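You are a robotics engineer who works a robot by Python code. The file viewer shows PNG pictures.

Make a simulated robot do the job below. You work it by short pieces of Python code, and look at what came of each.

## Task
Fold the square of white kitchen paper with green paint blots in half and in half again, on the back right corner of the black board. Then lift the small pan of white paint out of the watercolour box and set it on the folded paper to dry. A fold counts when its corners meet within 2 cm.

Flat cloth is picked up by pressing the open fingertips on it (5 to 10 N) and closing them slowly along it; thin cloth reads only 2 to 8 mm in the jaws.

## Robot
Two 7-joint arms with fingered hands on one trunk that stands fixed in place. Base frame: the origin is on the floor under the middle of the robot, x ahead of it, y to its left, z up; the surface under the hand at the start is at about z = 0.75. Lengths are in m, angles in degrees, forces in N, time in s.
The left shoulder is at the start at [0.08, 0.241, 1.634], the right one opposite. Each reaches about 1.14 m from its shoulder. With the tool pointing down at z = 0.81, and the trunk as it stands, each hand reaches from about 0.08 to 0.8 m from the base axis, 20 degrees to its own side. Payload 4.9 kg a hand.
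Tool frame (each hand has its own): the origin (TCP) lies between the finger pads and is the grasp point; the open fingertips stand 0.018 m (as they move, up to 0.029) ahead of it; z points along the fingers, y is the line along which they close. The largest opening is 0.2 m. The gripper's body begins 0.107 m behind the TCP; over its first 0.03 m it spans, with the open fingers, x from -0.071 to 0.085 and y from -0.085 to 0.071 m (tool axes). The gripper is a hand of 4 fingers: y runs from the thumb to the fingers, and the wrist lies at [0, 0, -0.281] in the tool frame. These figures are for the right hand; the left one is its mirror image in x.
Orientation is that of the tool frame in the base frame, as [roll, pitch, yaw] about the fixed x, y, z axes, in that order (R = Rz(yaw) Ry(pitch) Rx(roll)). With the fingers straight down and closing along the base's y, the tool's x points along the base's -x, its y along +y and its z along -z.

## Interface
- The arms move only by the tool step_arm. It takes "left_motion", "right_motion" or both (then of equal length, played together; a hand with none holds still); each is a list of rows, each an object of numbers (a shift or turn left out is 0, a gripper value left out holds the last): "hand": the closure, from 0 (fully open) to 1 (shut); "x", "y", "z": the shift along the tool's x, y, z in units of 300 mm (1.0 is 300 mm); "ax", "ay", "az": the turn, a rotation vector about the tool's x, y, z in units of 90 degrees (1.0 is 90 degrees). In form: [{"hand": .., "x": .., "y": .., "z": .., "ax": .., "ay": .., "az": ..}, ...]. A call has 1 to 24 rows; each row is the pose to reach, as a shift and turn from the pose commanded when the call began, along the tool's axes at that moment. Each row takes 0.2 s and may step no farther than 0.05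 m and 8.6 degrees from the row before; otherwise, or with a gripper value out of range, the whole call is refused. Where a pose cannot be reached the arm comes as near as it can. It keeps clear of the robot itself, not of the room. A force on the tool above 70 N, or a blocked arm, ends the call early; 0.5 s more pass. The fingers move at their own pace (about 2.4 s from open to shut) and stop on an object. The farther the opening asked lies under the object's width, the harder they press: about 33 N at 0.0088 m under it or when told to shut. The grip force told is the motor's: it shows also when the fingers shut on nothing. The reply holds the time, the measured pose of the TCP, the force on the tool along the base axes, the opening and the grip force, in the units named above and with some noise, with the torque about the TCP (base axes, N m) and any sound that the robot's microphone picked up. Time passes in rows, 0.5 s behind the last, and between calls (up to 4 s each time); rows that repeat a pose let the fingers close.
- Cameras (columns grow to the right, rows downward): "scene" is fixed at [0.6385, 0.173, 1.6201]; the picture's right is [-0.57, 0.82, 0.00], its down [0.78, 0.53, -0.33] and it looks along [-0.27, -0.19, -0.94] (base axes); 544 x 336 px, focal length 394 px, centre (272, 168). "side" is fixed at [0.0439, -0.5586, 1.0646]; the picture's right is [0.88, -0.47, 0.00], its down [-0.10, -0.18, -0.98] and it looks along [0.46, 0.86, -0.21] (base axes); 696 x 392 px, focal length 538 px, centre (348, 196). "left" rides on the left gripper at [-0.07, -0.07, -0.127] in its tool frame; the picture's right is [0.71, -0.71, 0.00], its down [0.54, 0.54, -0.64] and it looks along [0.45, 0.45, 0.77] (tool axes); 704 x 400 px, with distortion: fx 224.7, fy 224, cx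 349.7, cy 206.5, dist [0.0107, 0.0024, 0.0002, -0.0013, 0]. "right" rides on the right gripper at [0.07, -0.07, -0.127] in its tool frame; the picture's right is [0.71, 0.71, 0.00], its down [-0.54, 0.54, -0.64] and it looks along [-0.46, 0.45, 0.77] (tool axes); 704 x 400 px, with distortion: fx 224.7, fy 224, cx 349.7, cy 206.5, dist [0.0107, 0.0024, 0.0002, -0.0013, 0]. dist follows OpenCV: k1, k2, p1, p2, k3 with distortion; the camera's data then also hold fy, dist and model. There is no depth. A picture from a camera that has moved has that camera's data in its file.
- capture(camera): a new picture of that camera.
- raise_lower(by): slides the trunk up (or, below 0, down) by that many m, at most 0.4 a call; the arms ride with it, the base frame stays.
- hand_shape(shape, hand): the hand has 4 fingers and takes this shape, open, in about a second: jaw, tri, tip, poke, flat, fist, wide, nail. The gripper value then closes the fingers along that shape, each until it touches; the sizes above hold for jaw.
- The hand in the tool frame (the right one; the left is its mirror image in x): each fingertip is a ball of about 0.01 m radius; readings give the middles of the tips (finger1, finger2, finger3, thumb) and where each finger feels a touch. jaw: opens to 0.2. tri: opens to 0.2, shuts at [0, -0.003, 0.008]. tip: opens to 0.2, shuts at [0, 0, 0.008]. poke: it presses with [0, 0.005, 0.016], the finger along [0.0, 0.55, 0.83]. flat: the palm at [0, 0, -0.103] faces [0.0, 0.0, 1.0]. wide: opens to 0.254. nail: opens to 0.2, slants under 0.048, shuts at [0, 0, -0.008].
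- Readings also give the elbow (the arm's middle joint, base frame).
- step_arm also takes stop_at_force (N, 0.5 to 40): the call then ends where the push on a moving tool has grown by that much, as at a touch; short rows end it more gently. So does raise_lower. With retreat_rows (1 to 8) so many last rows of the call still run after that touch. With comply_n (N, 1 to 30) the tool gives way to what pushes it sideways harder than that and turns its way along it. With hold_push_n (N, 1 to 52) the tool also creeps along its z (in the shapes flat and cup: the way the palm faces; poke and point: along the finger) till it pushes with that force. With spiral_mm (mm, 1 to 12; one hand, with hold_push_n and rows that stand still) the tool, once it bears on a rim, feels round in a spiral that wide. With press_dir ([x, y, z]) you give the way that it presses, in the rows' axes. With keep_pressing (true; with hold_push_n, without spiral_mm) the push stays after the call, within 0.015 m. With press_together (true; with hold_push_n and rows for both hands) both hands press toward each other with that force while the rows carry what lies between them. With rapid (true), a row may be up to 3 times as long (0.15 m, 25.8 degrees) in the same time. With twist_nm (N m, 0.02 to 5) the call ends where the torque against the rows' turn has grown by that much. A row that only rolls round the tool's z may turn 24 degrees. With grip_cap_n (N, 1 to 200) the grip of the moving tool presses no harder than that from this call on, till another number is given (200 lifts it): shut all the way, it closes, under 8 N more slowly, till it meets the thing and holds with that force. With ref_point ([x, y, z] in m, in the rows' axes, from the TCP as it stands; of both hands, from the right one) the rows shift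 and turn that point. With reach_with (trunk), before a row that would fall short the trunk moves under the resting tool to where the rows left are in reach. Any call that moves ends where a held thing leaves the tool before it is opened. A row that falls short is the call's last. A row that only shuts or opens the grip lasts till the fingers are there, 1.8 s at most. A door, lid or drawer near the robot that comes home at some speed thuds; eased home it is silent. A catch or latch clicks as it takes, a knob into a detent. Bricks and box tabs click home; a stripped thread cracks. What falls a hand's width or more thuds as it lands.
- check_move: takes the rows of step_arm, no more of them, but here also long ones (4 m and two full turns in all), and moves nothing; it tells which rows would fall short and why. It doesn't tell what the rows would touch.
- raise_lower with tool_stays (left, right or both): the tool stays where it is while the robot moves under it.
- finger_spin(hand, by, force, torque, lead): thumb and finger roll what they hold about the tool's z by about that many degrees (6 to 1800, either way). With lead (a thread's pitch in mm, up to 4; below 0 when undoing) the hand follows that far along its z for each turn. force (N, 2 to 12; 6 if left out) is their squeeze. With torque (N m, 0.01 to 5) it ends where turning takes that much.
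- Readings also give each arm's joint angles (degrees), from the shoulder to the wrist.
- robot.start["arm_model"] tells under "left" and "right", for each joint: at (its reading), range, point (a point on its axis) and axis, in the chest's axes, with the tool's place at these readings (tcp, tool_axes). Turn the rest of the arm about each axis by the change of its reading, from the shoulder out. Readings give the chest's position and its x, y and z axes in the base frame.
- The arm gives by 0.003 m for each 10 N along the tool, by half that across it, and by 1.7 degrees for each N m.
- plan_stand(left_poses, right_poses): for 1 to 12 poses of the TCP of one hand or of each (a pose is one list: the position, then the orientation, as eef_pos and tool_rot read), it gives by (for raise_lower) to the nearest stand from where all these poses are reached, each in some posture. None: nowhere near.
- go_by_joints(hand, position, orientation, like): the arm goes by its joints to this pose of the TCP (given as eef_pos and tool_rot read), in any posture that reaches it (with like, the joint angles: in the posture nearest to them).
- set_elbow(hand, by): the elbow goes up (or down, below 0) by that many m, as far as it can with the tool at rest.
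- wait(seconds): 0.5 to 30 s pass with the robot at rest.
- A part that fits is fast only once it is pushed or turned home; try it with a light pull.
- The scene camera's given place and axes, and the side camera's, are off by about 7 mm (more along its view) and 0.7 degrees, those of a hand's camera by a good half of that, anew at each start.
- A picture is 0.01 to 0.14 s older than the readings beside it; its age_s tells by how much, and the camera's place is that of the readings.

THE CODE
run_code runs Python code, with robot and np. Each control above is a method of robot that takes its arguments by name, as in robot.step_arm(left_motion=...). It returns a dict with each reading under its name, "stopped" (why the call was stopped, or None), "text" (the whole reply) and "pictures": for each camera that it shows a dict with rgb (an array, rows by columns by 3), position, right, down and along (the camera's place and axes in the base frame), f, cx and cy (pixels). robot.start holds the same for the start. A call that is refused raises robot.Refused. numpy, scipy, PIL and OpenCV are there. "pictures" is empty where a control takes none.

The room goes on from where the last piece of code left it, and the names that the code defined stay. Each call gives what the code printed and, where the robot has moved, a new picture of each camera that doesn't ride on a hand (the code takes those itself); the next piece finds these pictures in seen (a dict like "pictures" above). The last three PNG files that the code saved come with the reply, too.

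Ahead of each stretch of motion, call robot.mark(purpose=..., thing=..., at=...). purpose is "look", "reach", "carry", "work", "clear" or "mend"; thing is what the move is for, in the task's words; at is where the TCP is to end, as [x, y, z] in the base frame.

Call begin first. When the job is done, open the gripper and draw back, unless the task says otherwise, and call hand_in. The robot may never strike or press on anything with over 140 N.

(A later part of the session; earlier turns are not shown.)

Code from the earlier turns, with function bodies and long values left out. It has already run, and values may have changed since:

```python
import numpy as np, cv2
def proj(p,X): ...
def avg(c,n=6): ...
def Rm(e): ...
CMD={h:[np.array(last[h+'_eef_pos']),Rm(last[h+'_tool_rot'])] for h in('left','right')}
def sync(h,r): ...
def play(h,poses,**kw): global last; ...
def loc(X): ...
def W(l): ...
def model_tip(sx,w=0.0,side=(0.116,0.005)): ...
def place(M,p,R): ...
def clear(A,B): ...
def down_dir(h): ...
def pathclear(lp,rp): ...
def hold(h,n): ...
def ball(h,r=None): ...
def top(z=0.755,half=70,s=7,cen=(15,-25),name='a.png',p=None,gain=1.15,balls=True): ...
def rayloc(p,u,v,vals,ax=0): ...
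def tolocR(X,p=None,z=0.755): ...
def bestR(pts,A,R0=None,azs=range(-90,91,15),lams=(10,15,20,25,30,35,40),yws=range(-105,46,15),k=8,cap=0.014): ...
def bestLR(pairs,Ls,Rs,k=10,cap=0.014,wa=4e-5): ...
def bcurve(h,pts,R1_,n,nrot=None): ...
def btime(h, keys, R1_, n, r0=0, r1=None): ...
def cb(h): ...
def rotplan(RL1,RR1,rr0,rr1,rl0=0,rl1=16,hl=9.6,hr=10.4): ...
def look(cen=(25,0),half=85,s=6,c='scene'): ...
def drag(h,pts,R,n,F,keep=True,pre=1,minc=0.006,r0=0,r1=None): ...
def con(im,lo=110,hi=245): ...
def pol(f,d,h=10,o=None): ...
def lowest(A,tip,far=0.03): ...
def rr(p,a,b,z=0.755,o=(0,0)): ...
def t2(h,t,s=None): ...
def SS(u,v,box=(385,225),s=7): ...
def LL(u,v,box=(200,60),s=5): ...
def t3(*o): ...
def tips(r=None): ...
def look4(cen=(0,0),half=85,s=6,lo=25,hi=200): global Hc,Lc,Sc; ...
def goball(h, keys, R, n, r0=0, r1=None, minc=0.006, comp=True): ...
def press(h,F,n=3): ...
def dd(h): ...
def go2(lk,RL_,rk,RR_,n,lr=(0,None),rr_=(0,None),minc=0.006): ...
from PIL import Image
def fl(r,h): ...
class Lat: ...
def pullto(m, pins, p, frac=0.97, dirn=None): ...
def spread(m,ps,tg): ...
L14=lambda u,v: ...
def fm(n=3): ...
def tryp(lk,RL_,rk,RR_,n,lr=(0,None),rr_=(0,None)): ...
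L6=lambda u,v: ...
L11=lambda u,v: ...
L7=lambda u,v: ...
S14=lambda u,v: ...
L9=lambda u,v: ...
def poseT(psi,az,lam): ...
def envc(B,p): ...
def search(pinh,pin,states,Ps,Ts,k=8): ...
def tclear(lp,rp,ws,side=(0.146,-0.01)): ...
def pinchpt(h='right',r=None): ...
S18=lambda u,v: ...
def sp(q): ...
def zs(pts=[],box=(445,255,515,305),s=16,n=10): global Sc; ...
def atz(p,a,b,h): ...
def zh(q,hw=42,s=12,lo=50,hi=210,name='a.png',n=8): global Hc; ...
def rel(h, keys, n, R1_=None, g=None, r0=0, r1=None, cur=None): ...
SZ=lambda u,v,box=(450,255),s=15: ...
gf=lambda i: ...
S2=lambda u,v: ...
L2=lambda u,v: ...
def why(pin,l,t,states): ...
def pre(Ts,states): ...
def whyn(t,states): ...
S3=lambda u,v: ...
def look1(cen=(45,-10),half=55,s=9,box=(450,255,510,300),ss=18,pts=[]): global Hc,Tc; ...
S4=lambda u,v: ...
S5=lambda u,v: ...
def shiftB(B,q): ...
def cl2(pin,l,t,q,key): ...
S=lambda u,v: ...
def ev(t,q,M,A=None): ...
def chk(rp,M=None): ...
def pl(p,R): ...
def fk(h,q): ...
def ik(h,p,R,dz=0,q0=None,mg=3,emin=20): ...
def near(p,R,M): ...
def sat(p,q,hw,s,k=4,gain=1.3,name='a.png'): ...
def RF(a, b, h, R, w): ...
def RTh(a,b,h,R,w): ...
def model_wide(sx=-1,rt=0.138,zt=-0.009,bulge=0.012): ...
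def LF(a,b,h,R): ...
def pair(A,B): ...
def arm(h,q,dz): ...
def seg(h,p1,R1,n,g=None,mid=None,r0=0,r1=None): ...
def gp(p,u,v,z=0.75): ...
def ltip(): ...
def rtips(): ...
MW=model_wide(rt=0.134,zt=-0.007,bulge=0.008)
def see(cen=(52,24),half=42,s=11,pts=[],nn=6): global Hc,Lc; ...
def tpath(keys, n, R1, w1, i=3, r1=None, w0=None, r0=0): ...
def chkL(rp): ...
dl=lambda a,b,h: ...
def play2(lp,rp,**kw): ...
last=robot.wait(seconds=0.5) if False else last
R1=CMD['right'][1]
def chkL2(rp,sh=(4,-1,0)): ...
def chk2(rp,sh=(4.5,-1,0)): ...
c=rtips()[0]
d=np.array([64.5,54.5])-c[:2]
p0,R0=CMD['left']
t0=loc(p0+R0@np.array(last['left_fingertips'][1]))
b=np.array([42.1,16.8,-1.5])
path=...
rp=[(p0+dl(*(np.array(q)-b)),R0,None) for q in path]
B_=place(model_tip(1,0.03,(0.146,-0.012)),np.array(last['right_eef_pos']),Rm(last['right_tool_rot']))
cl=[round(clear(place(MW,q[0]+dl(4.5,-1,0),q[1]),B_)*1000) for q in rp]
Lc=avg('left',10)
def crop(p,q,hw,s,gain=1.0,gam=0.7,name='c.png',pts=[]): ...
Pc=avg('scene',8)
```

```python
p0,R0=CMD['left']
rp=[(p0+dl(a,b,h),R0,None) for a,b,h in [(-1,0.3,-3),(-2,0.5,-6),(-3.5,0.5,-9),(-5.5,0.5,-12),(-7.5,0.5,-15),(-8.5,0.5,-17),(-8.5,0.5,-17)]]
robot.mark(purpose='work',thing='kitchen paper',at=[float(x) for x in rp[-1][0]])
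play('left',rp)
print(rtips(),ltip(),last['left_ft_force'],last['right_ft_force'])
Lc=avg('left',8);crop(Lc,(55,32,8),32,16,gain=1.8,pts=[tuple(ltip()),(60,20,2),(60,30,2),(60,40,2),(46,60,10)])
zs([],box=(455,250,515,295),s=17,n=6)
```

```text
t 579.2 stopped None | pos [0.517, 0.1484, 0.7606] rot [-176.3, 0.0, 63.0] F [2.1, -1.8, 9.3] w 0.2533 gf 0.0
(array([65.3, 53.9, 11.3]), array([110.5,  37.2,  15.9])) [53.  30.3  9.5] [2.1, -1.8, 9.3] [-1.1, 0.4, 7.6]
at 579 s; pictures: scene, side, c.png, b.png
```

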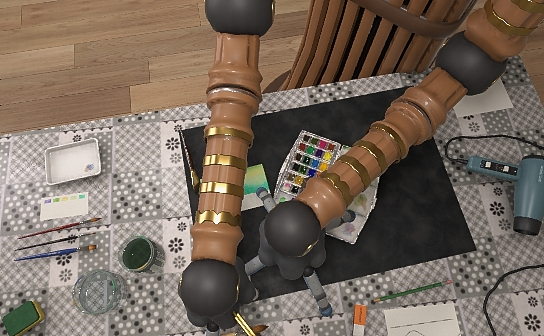

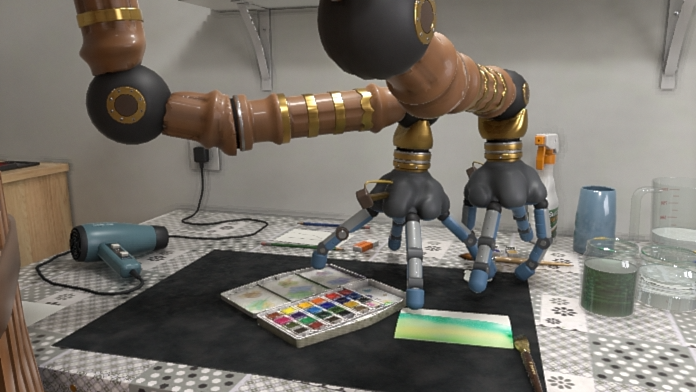

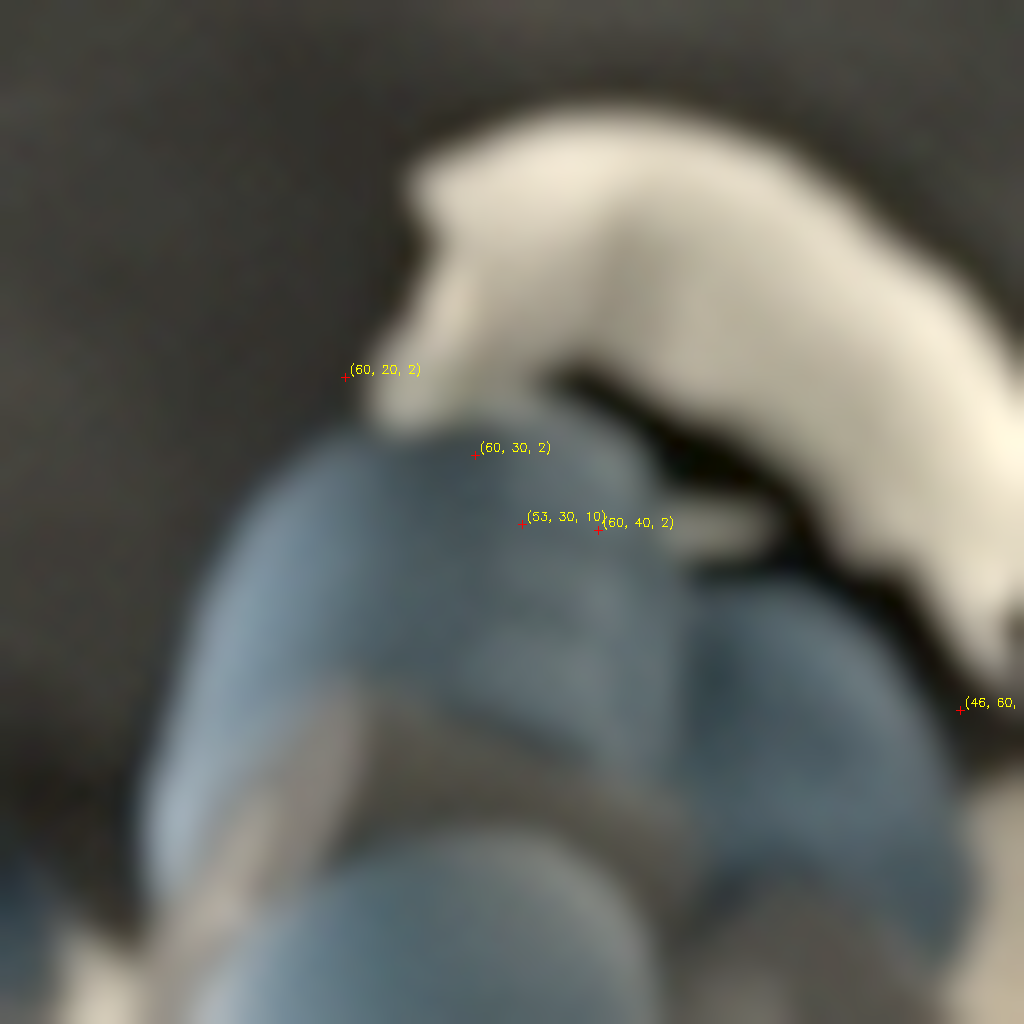

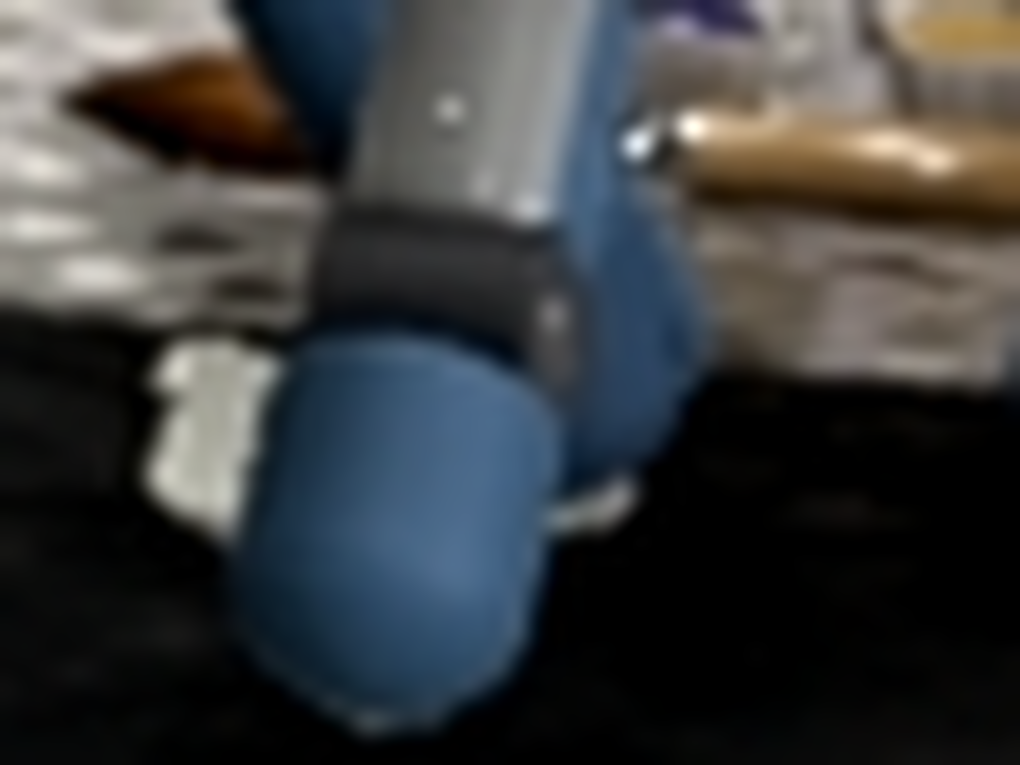

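```python
sync('right',last)
rp=tpath([(1,(66,54,17)),(2,(70,54,28)),(5,(89,34,43))],5,R1,0.03)
print(chk2(rp))
robot.mark(purpose='clear',thing='kitchen paper',at=[float(x) for x in rp[-1][0]])
play('right',rp)
print(rtips(),ltip(),last['left_ft_force'])
Hc=avg('right',6);top(cen=(52,40),half=34,s=14)
Lc=avg('left',8);crop(Lc,(52,38,8),32,16,gain=1.3,pts=[tuple(ltip()),(60,40,2),(46,60,10)])
zs([],box=(455,250,515,295),s=17,n=6)
```

```text
[(5, 69), (7, 67), (8, 62), (10, 54), (12, 43)]
t 580.8 stopped None | pos [0.6797, 0.0451, 0.8007] rot [175.6, 0.2, 30.7] F [-0.4, -0.4, 0.5] w 0.0294 gf 0.1
(array([86.2, 32.6, 37.8]), array([132.7,  15.8,  42.8])) [52.6 29.4  9.4] [0.0, -0.7, 9.0]
at 581 s; pictures: scene, side, a.png, c.png, b.png
```

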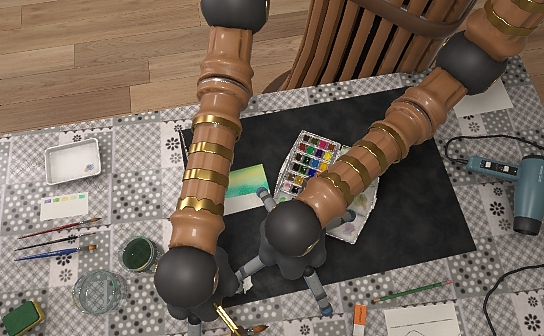

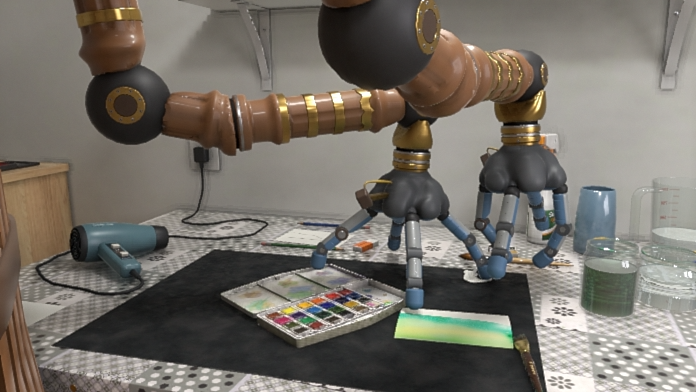

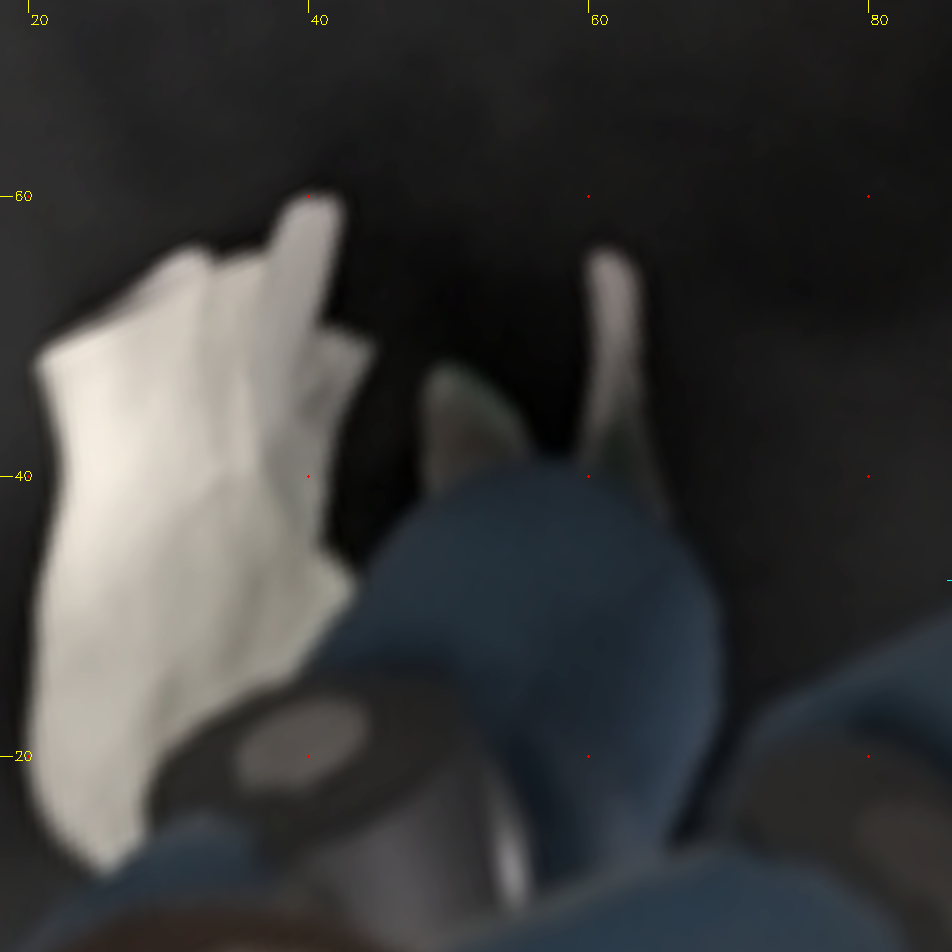

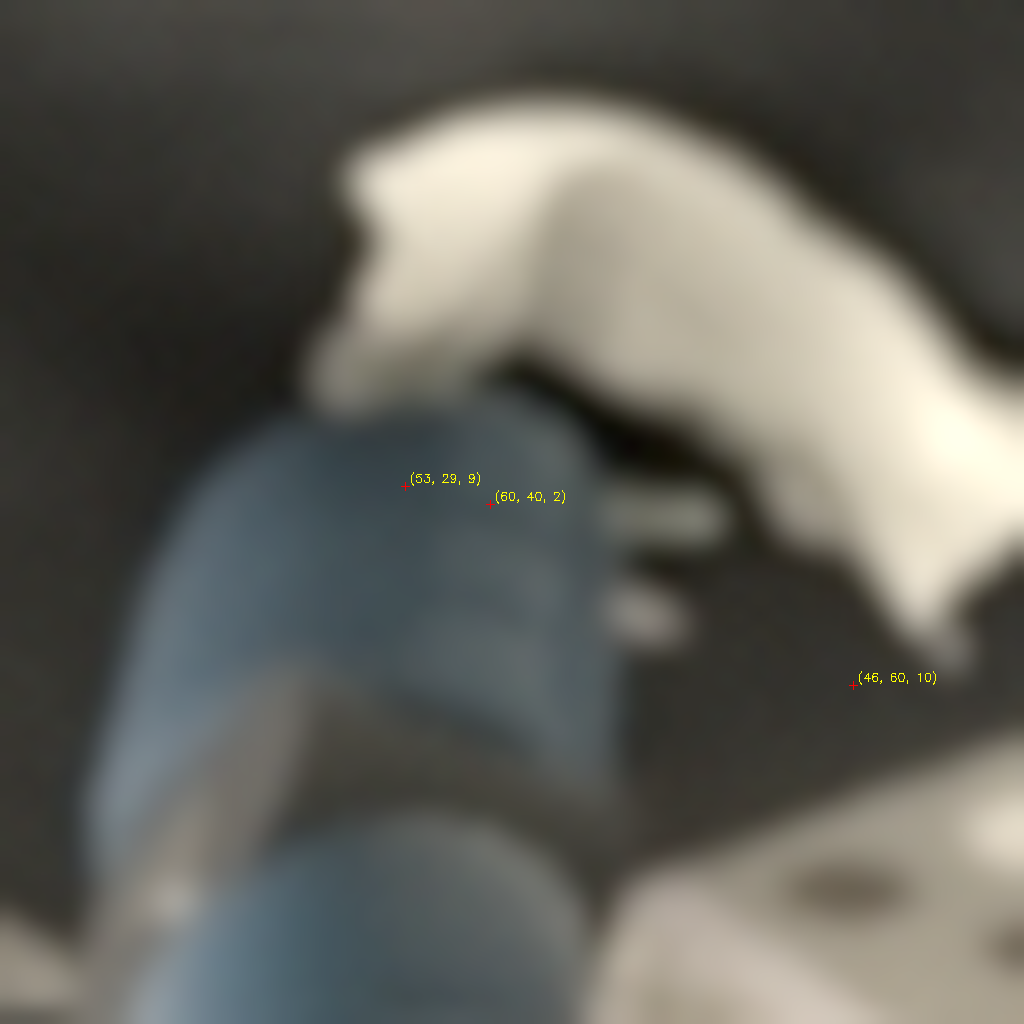

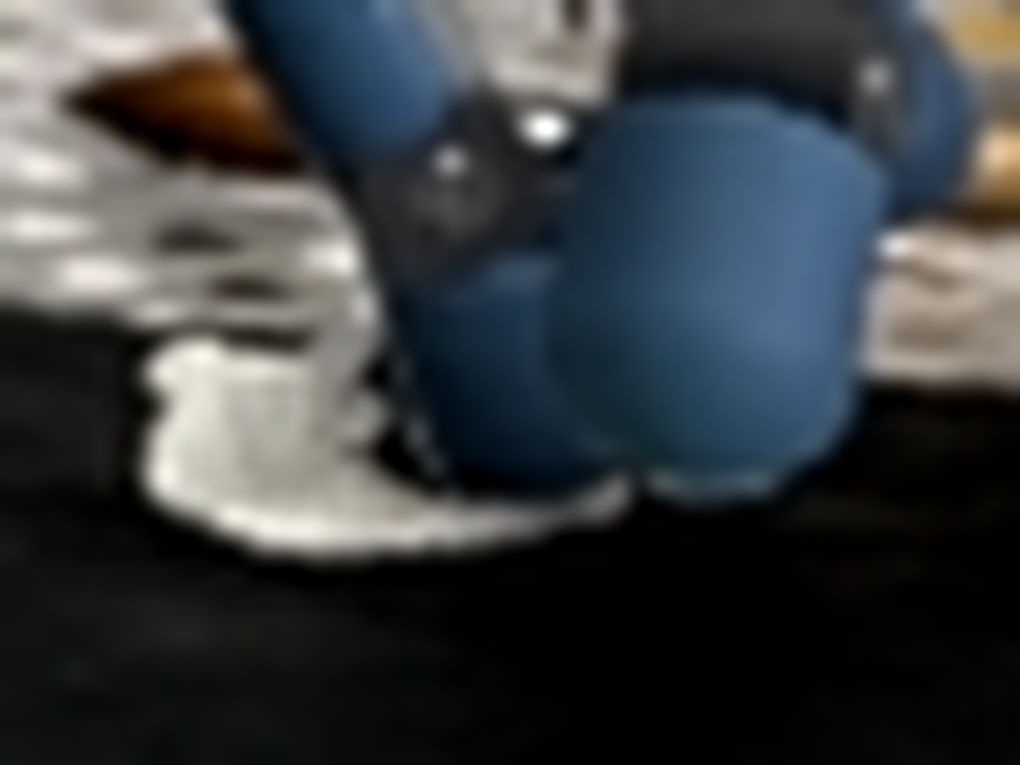

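```python
p0,R0=CMD['left']
rp=[(p0+dl(a,b,h),R0,None) for a,b,h in [(2,0,4),(4.5,0,9),(6,-0.5,15),(7,-3,23),(5,-12,31),(1,-24,35),(0,-30,35)]]
robot.mark(purpose='clear',thing='kitchen paper',at=[float(x) for x in rp[-1][0]])
play('left',rp)
print(rtips(),ltip(),last['left_ft_force'])
Hc=avg('right',6);top(cen=(48,36),half=34,s=14)
Lc=avg('left',8);crop(Lc,(50,38,8),32,16,gain=1.1,pts=[(60,40,2),(46,60,10)])
zs([],box=(455,250,515,295),s=17,n=6)
```

```text
t 582.7 stopped None | pos [0.4971, 0.1272, 0.7923] rot [-174.0, -0.1, 63.1] F [0.4, -0.2, 0.9] w 0.2533 gf 0.1
(array([86.4, 33.1, 37.7]), array([132.9,  16.3,  42.7])) [50.9  1.5 35.7] [0.4, -0.2, 0.9]
at 583 s; pictures: scene, side, a.png, c.png, b.png
```

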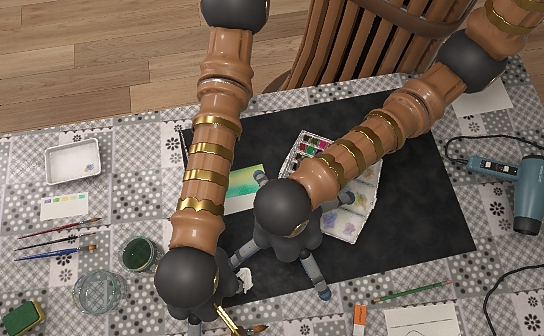

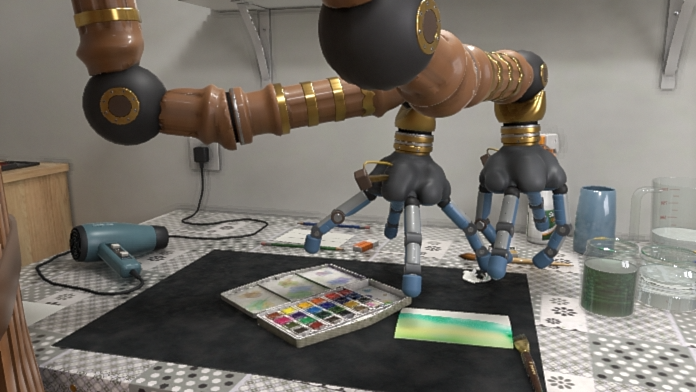

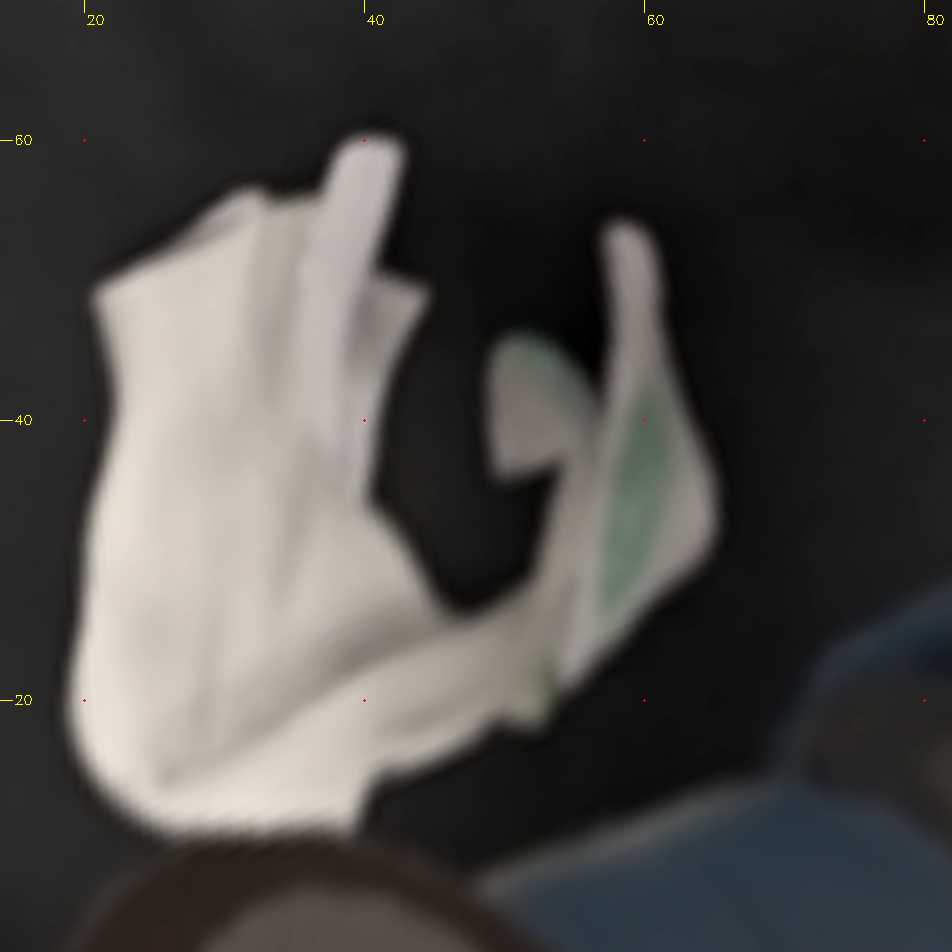

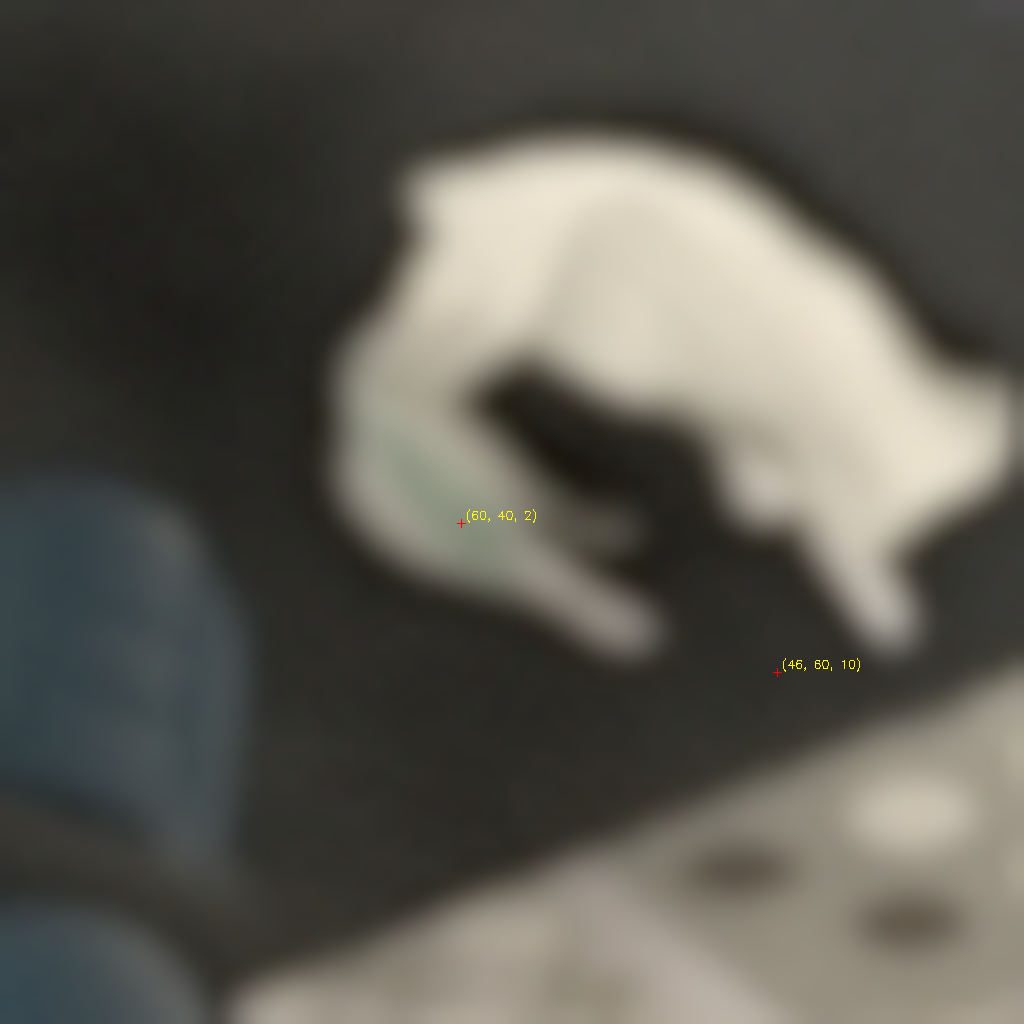

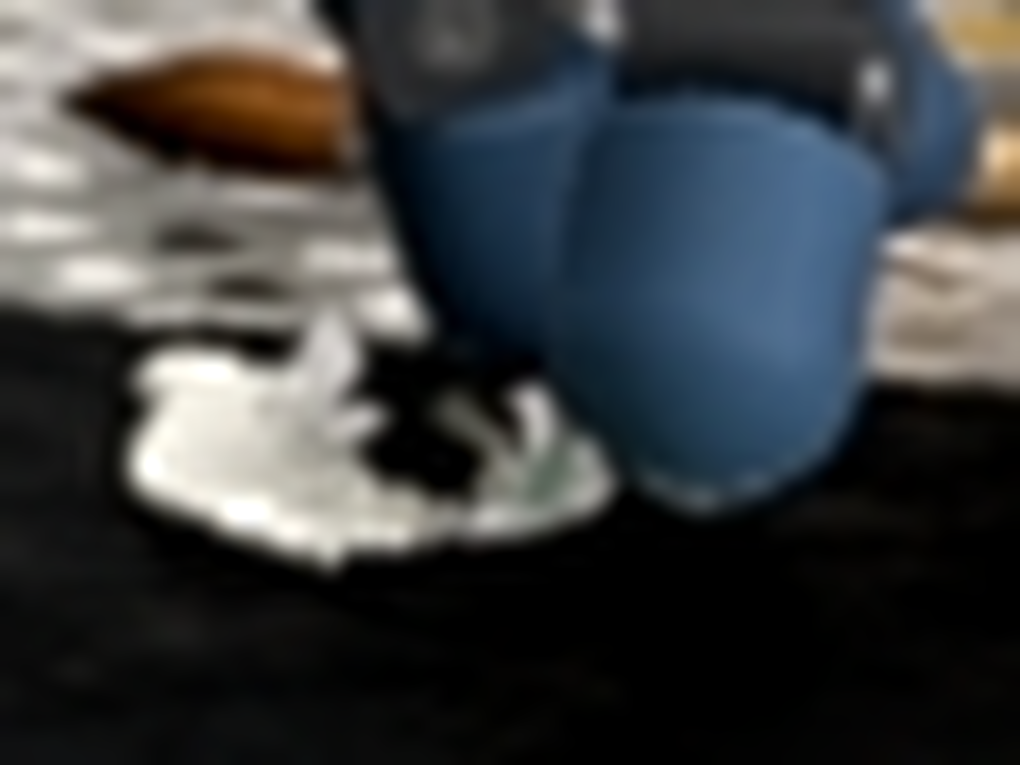

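```python
sync('left',last);c=ltip()
rp=rel('left',[(2,(47,14,30)),(4,(45,20.5,19)),(5,(44.8,20.8,16))],5,cur=c)
p1,R0=rp[-1][:2]
rp+=[(p1+dl(a,0,h),R0,None) for a,h in [(0,-3),(-0.3,-6),(-1,-9),(-2,-12),(-3,-15),(-3,-15)]]
robot.mark(purpose='work',thing='kitchen paper',at=[float(x) for x in rp[-1][0]])
play('left',rp)
print(rtips(),ltip(),last['left_ft_force'])
Hc=avg('right',6);top(cen=(48,36),half=34,s=14)
Lc=avg('left',8);crop(Lc,(50,38,8),32,16,gain=1.1,pts=[(60,40,2),(46,60,10)])
zs([],box=(455,250,515,295),s=17,n=6)
```

```text
t 585.3 stopped None | pos [0.5025, 0.1465, 0.7606] rot [-176.3, 0.0, 63.2] F [-1.0, 0.7, 8.6] w 0.2533 gf 0.0
(array([86.2, 32.9, 37.7]), array([132.7,  16.1,  42.7])) [45.  19.9  9.1] [-1.0, 0.7, 8.6]
at 585 s; pictures: scene, side, a.png, c.png, b.png
```

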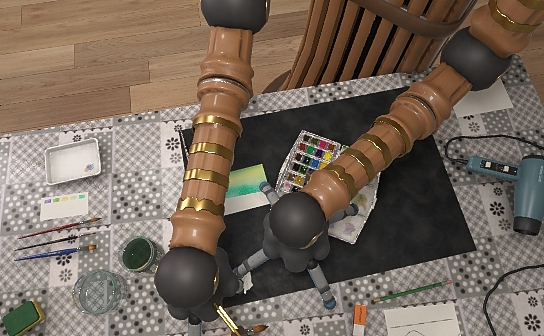

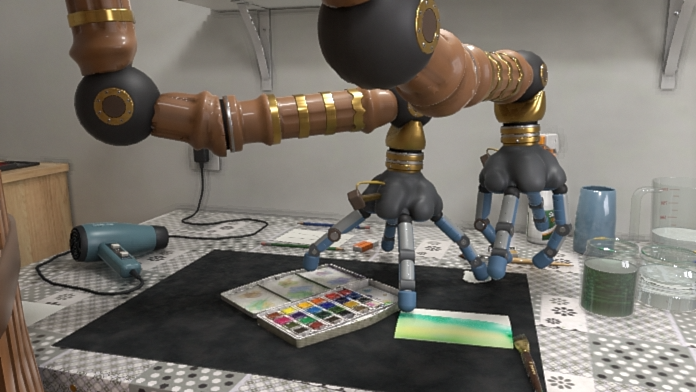

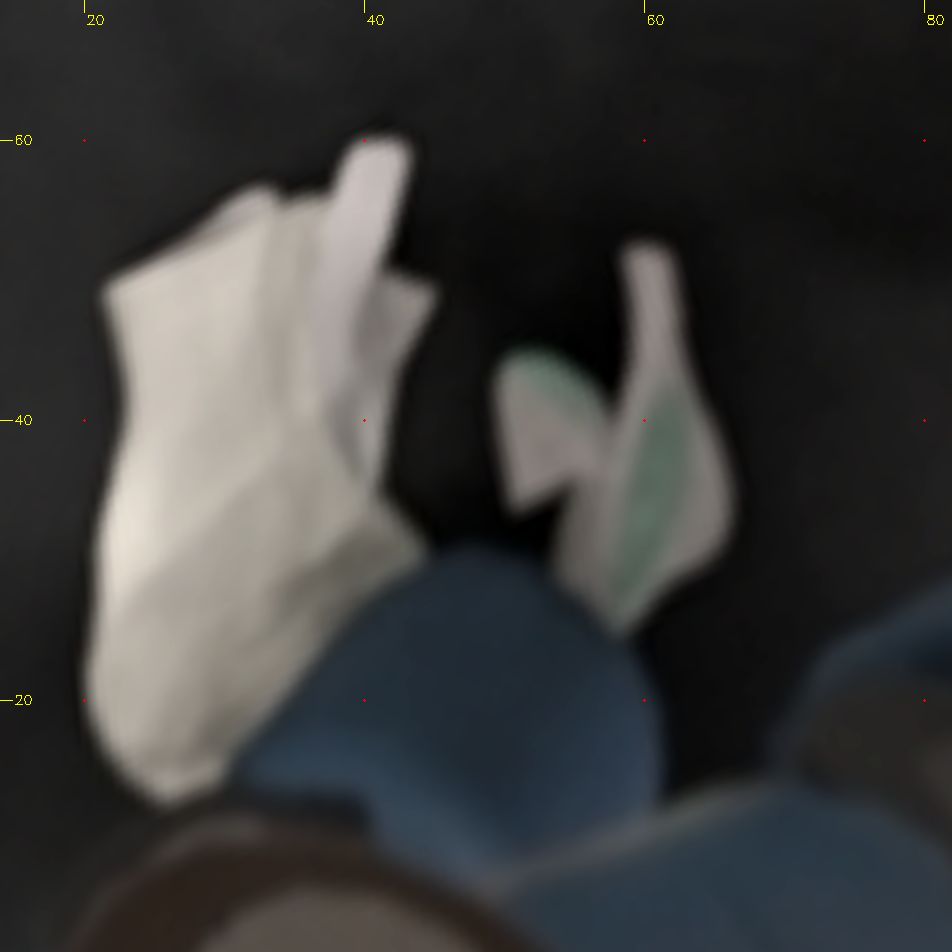

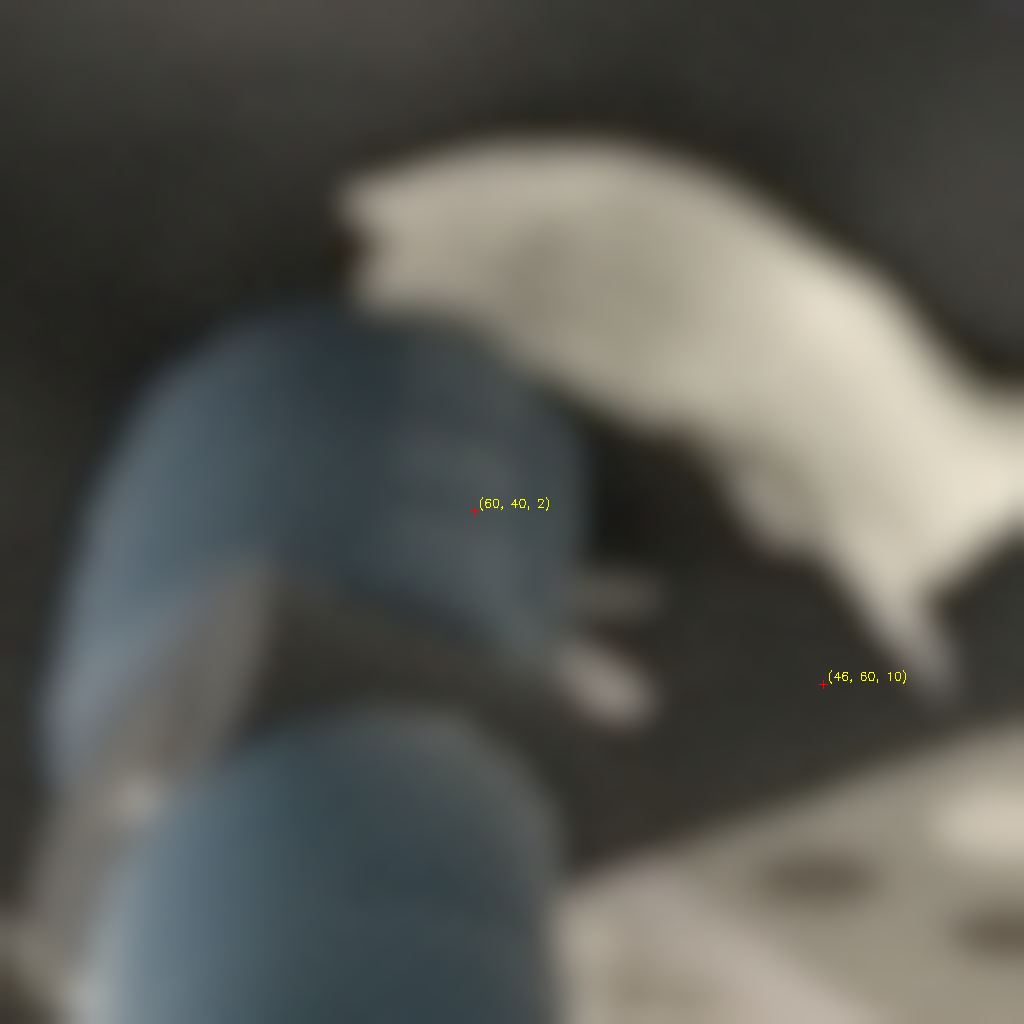

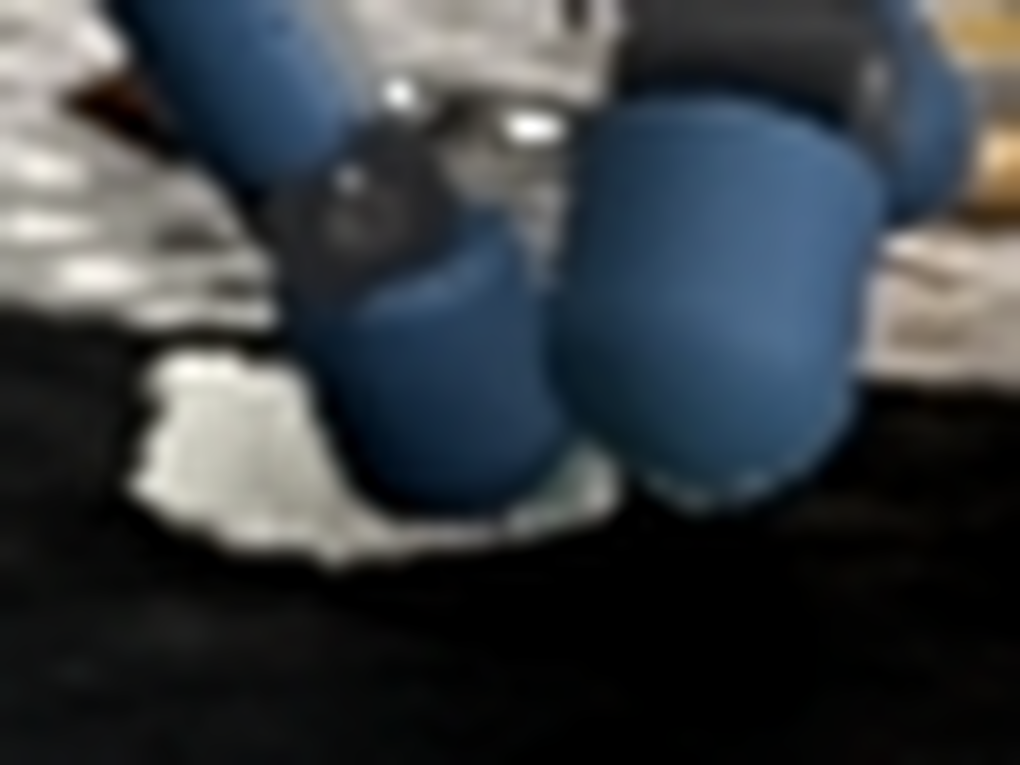

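```python
sync('right',last)
rp=tpath([(3,(60,42,31)),(5,(54.8,42,22)),(7,(54.3,41.8,14.5))],7,R1,0.03)
print(chk2(rp))
robot.mark(purpose='work',thing='kitchen paper',at=[float(x) for x in rp[-1][0]])
play('right',rp)
print(rtips())
play('right',hold('right',4),hold_push_n=7,press_dir=down_dir('right'))
print(rtips(),ltip(),last['left_ft_force'])
Hc=avg('right',6);top(cen=(48,36),half=34,s=14)
Lc=avg('left',8);crop(Lc,(50,38,8),32,16,gain=1.6,pts=[(60,40,2),(46,60,10)])
```

```text
[(14, 52), (10, 59), (7, 64), (4, 66), (3, 67), (3, 67), (2, 67)]
t 587.2 stopped None | pos [0.6628, 0.0727, 0.7778] rot [176.0, -0.1, 30.7] F [0.1, 0.7, 0.7] w 0.0294 gf 0.1
(array([55.6, 43.3, 15.1]), array([102.1,  26.4,  19.7]))
t 588.4 stopped None | pos [0.6631, 0.0737, 0.7724] rot [176.3, -0.2, 30.8] F [-2.9, 0.8, 6.5] w 0.0291 gf 0.2
(array([57.1, 43.4, 11. ]), array([101.7,  27.5,  14.2])) [44.6 19.9  9.6] [0.4, 0.4, 8.6]
at 588 s; pictures: scene, side, a.png, c.png
```

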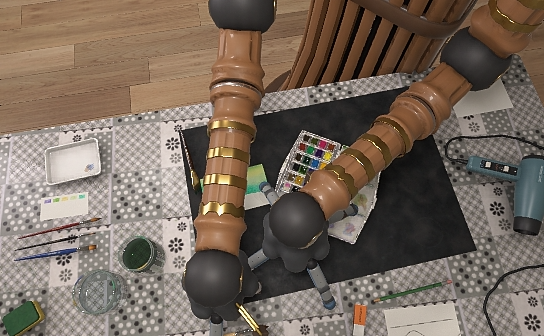

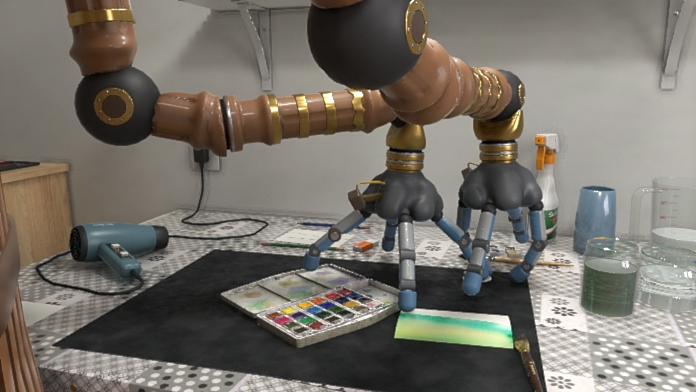

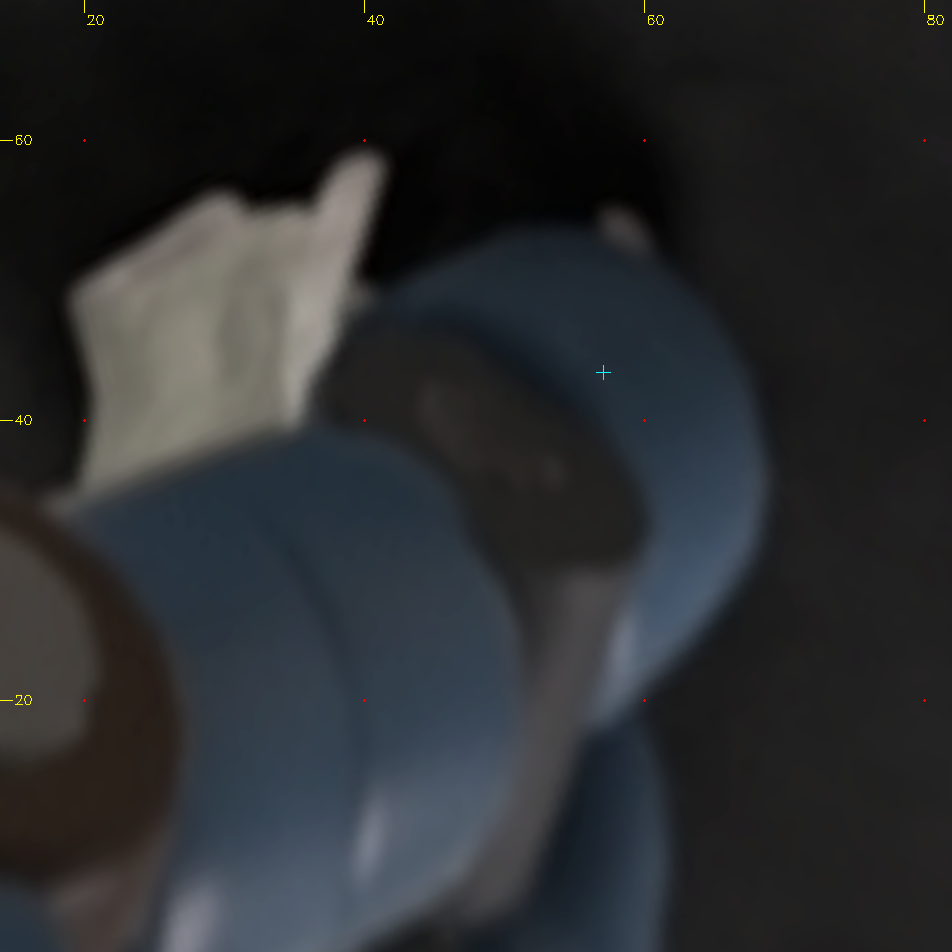

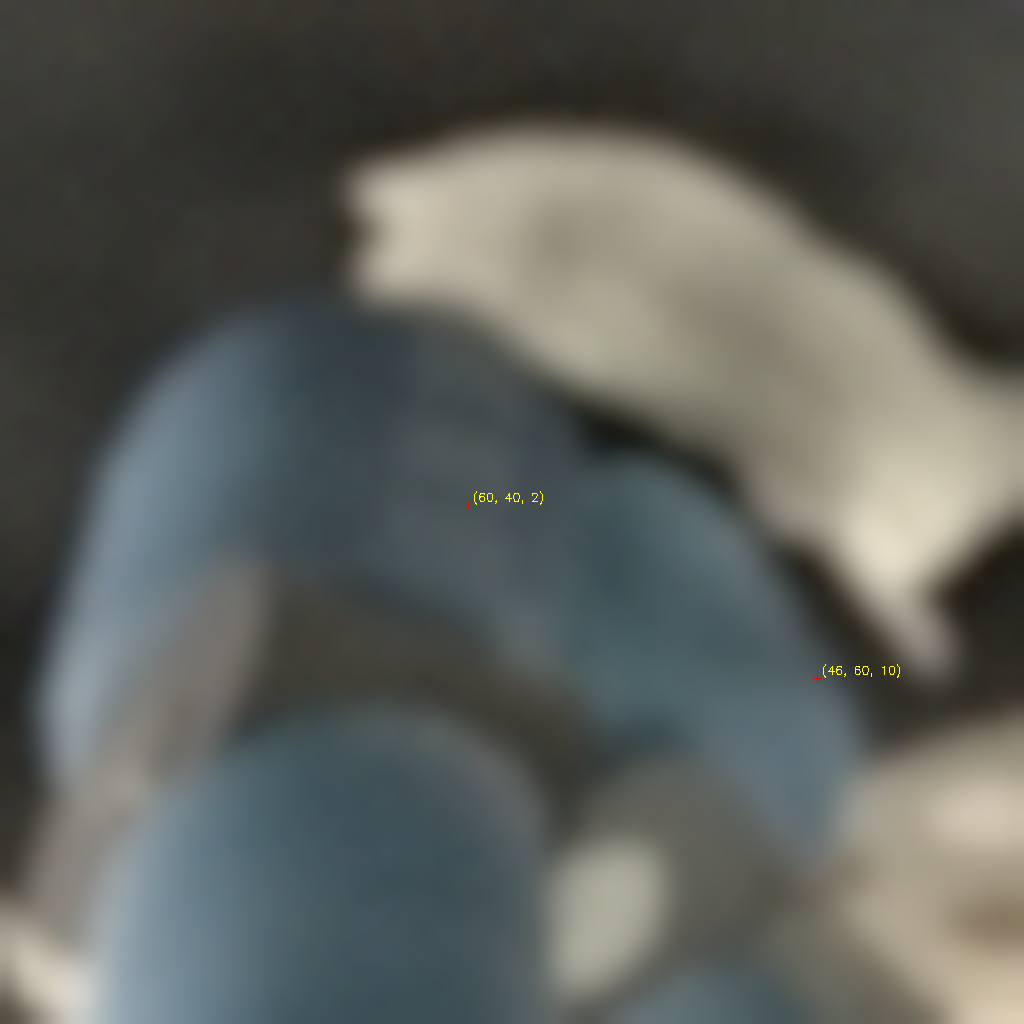

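```python
p0,R0=CMD['right']
rp=[(p0+dl(-2*t,12.5*t,0),R0,None) for t in np.linspace(1/6,1,6)]+[(p0+dl(-2,12.5,0),R0,None)]
robot.mark(purpose='work',thing='kitchen paper',at=[float(x) for x in rp[-1][0]])
play('right',rp,hold_push_n=7,press_dir=down_dir('right'))
print(rtips(),ltip(),last['left_ft_force'])
c=rtips()[0]
rp=tpath([(1,(c[0]+0.5,c[1],17)),(2,(c[0]+3,c[1]-1,28)),(5,(80,36,42))],5,R1,0.03)
print(chk2(rp))
play('right',rp)
print(rtips(),ltip(),last['left_ft_force'])
Hc=avg('right',6);top(cen=(48,38),half=34,s=14)
Lc=avg('left',8);crop(Lc,(50,42,8),32,16,gain=1.1,pts=[(60,40,2),(46,60,10)])
zs([],box=(455,250,515,295),s=17,n=6)
```

```text
t 590.3 stopped None | pos [0.6687, 0.0829, 0.772] rot [176.2, -0.3, 30.8] F [-0.3, -2.8, 7.6] w 0.0286 gf 0.0
(array([55. , 54. , 10.2]), array([100.2,  38.1,  13.8])) [43.8 22.1  8.7] [0.8, -0.4, 8.8]
[(13, 76), (14, 74), (14, 69), (15, 61), (18, 50)]
t 591.9 stopped None | pos [0.6762, 0.0536, 0.8005] rot [176.0, 0.3, 30.7] F [-0.6, 0.6, 0.6] w 0.0298 gf 0.1
(array([78.3, 36.6, 39.1]), array([124.6,  20.1,  42.4])) [43.9 22.   8.7] [1.4, 0.2, 8.1]
at 592 s; pictures: scene, side, a.png, c.png, b.png
```

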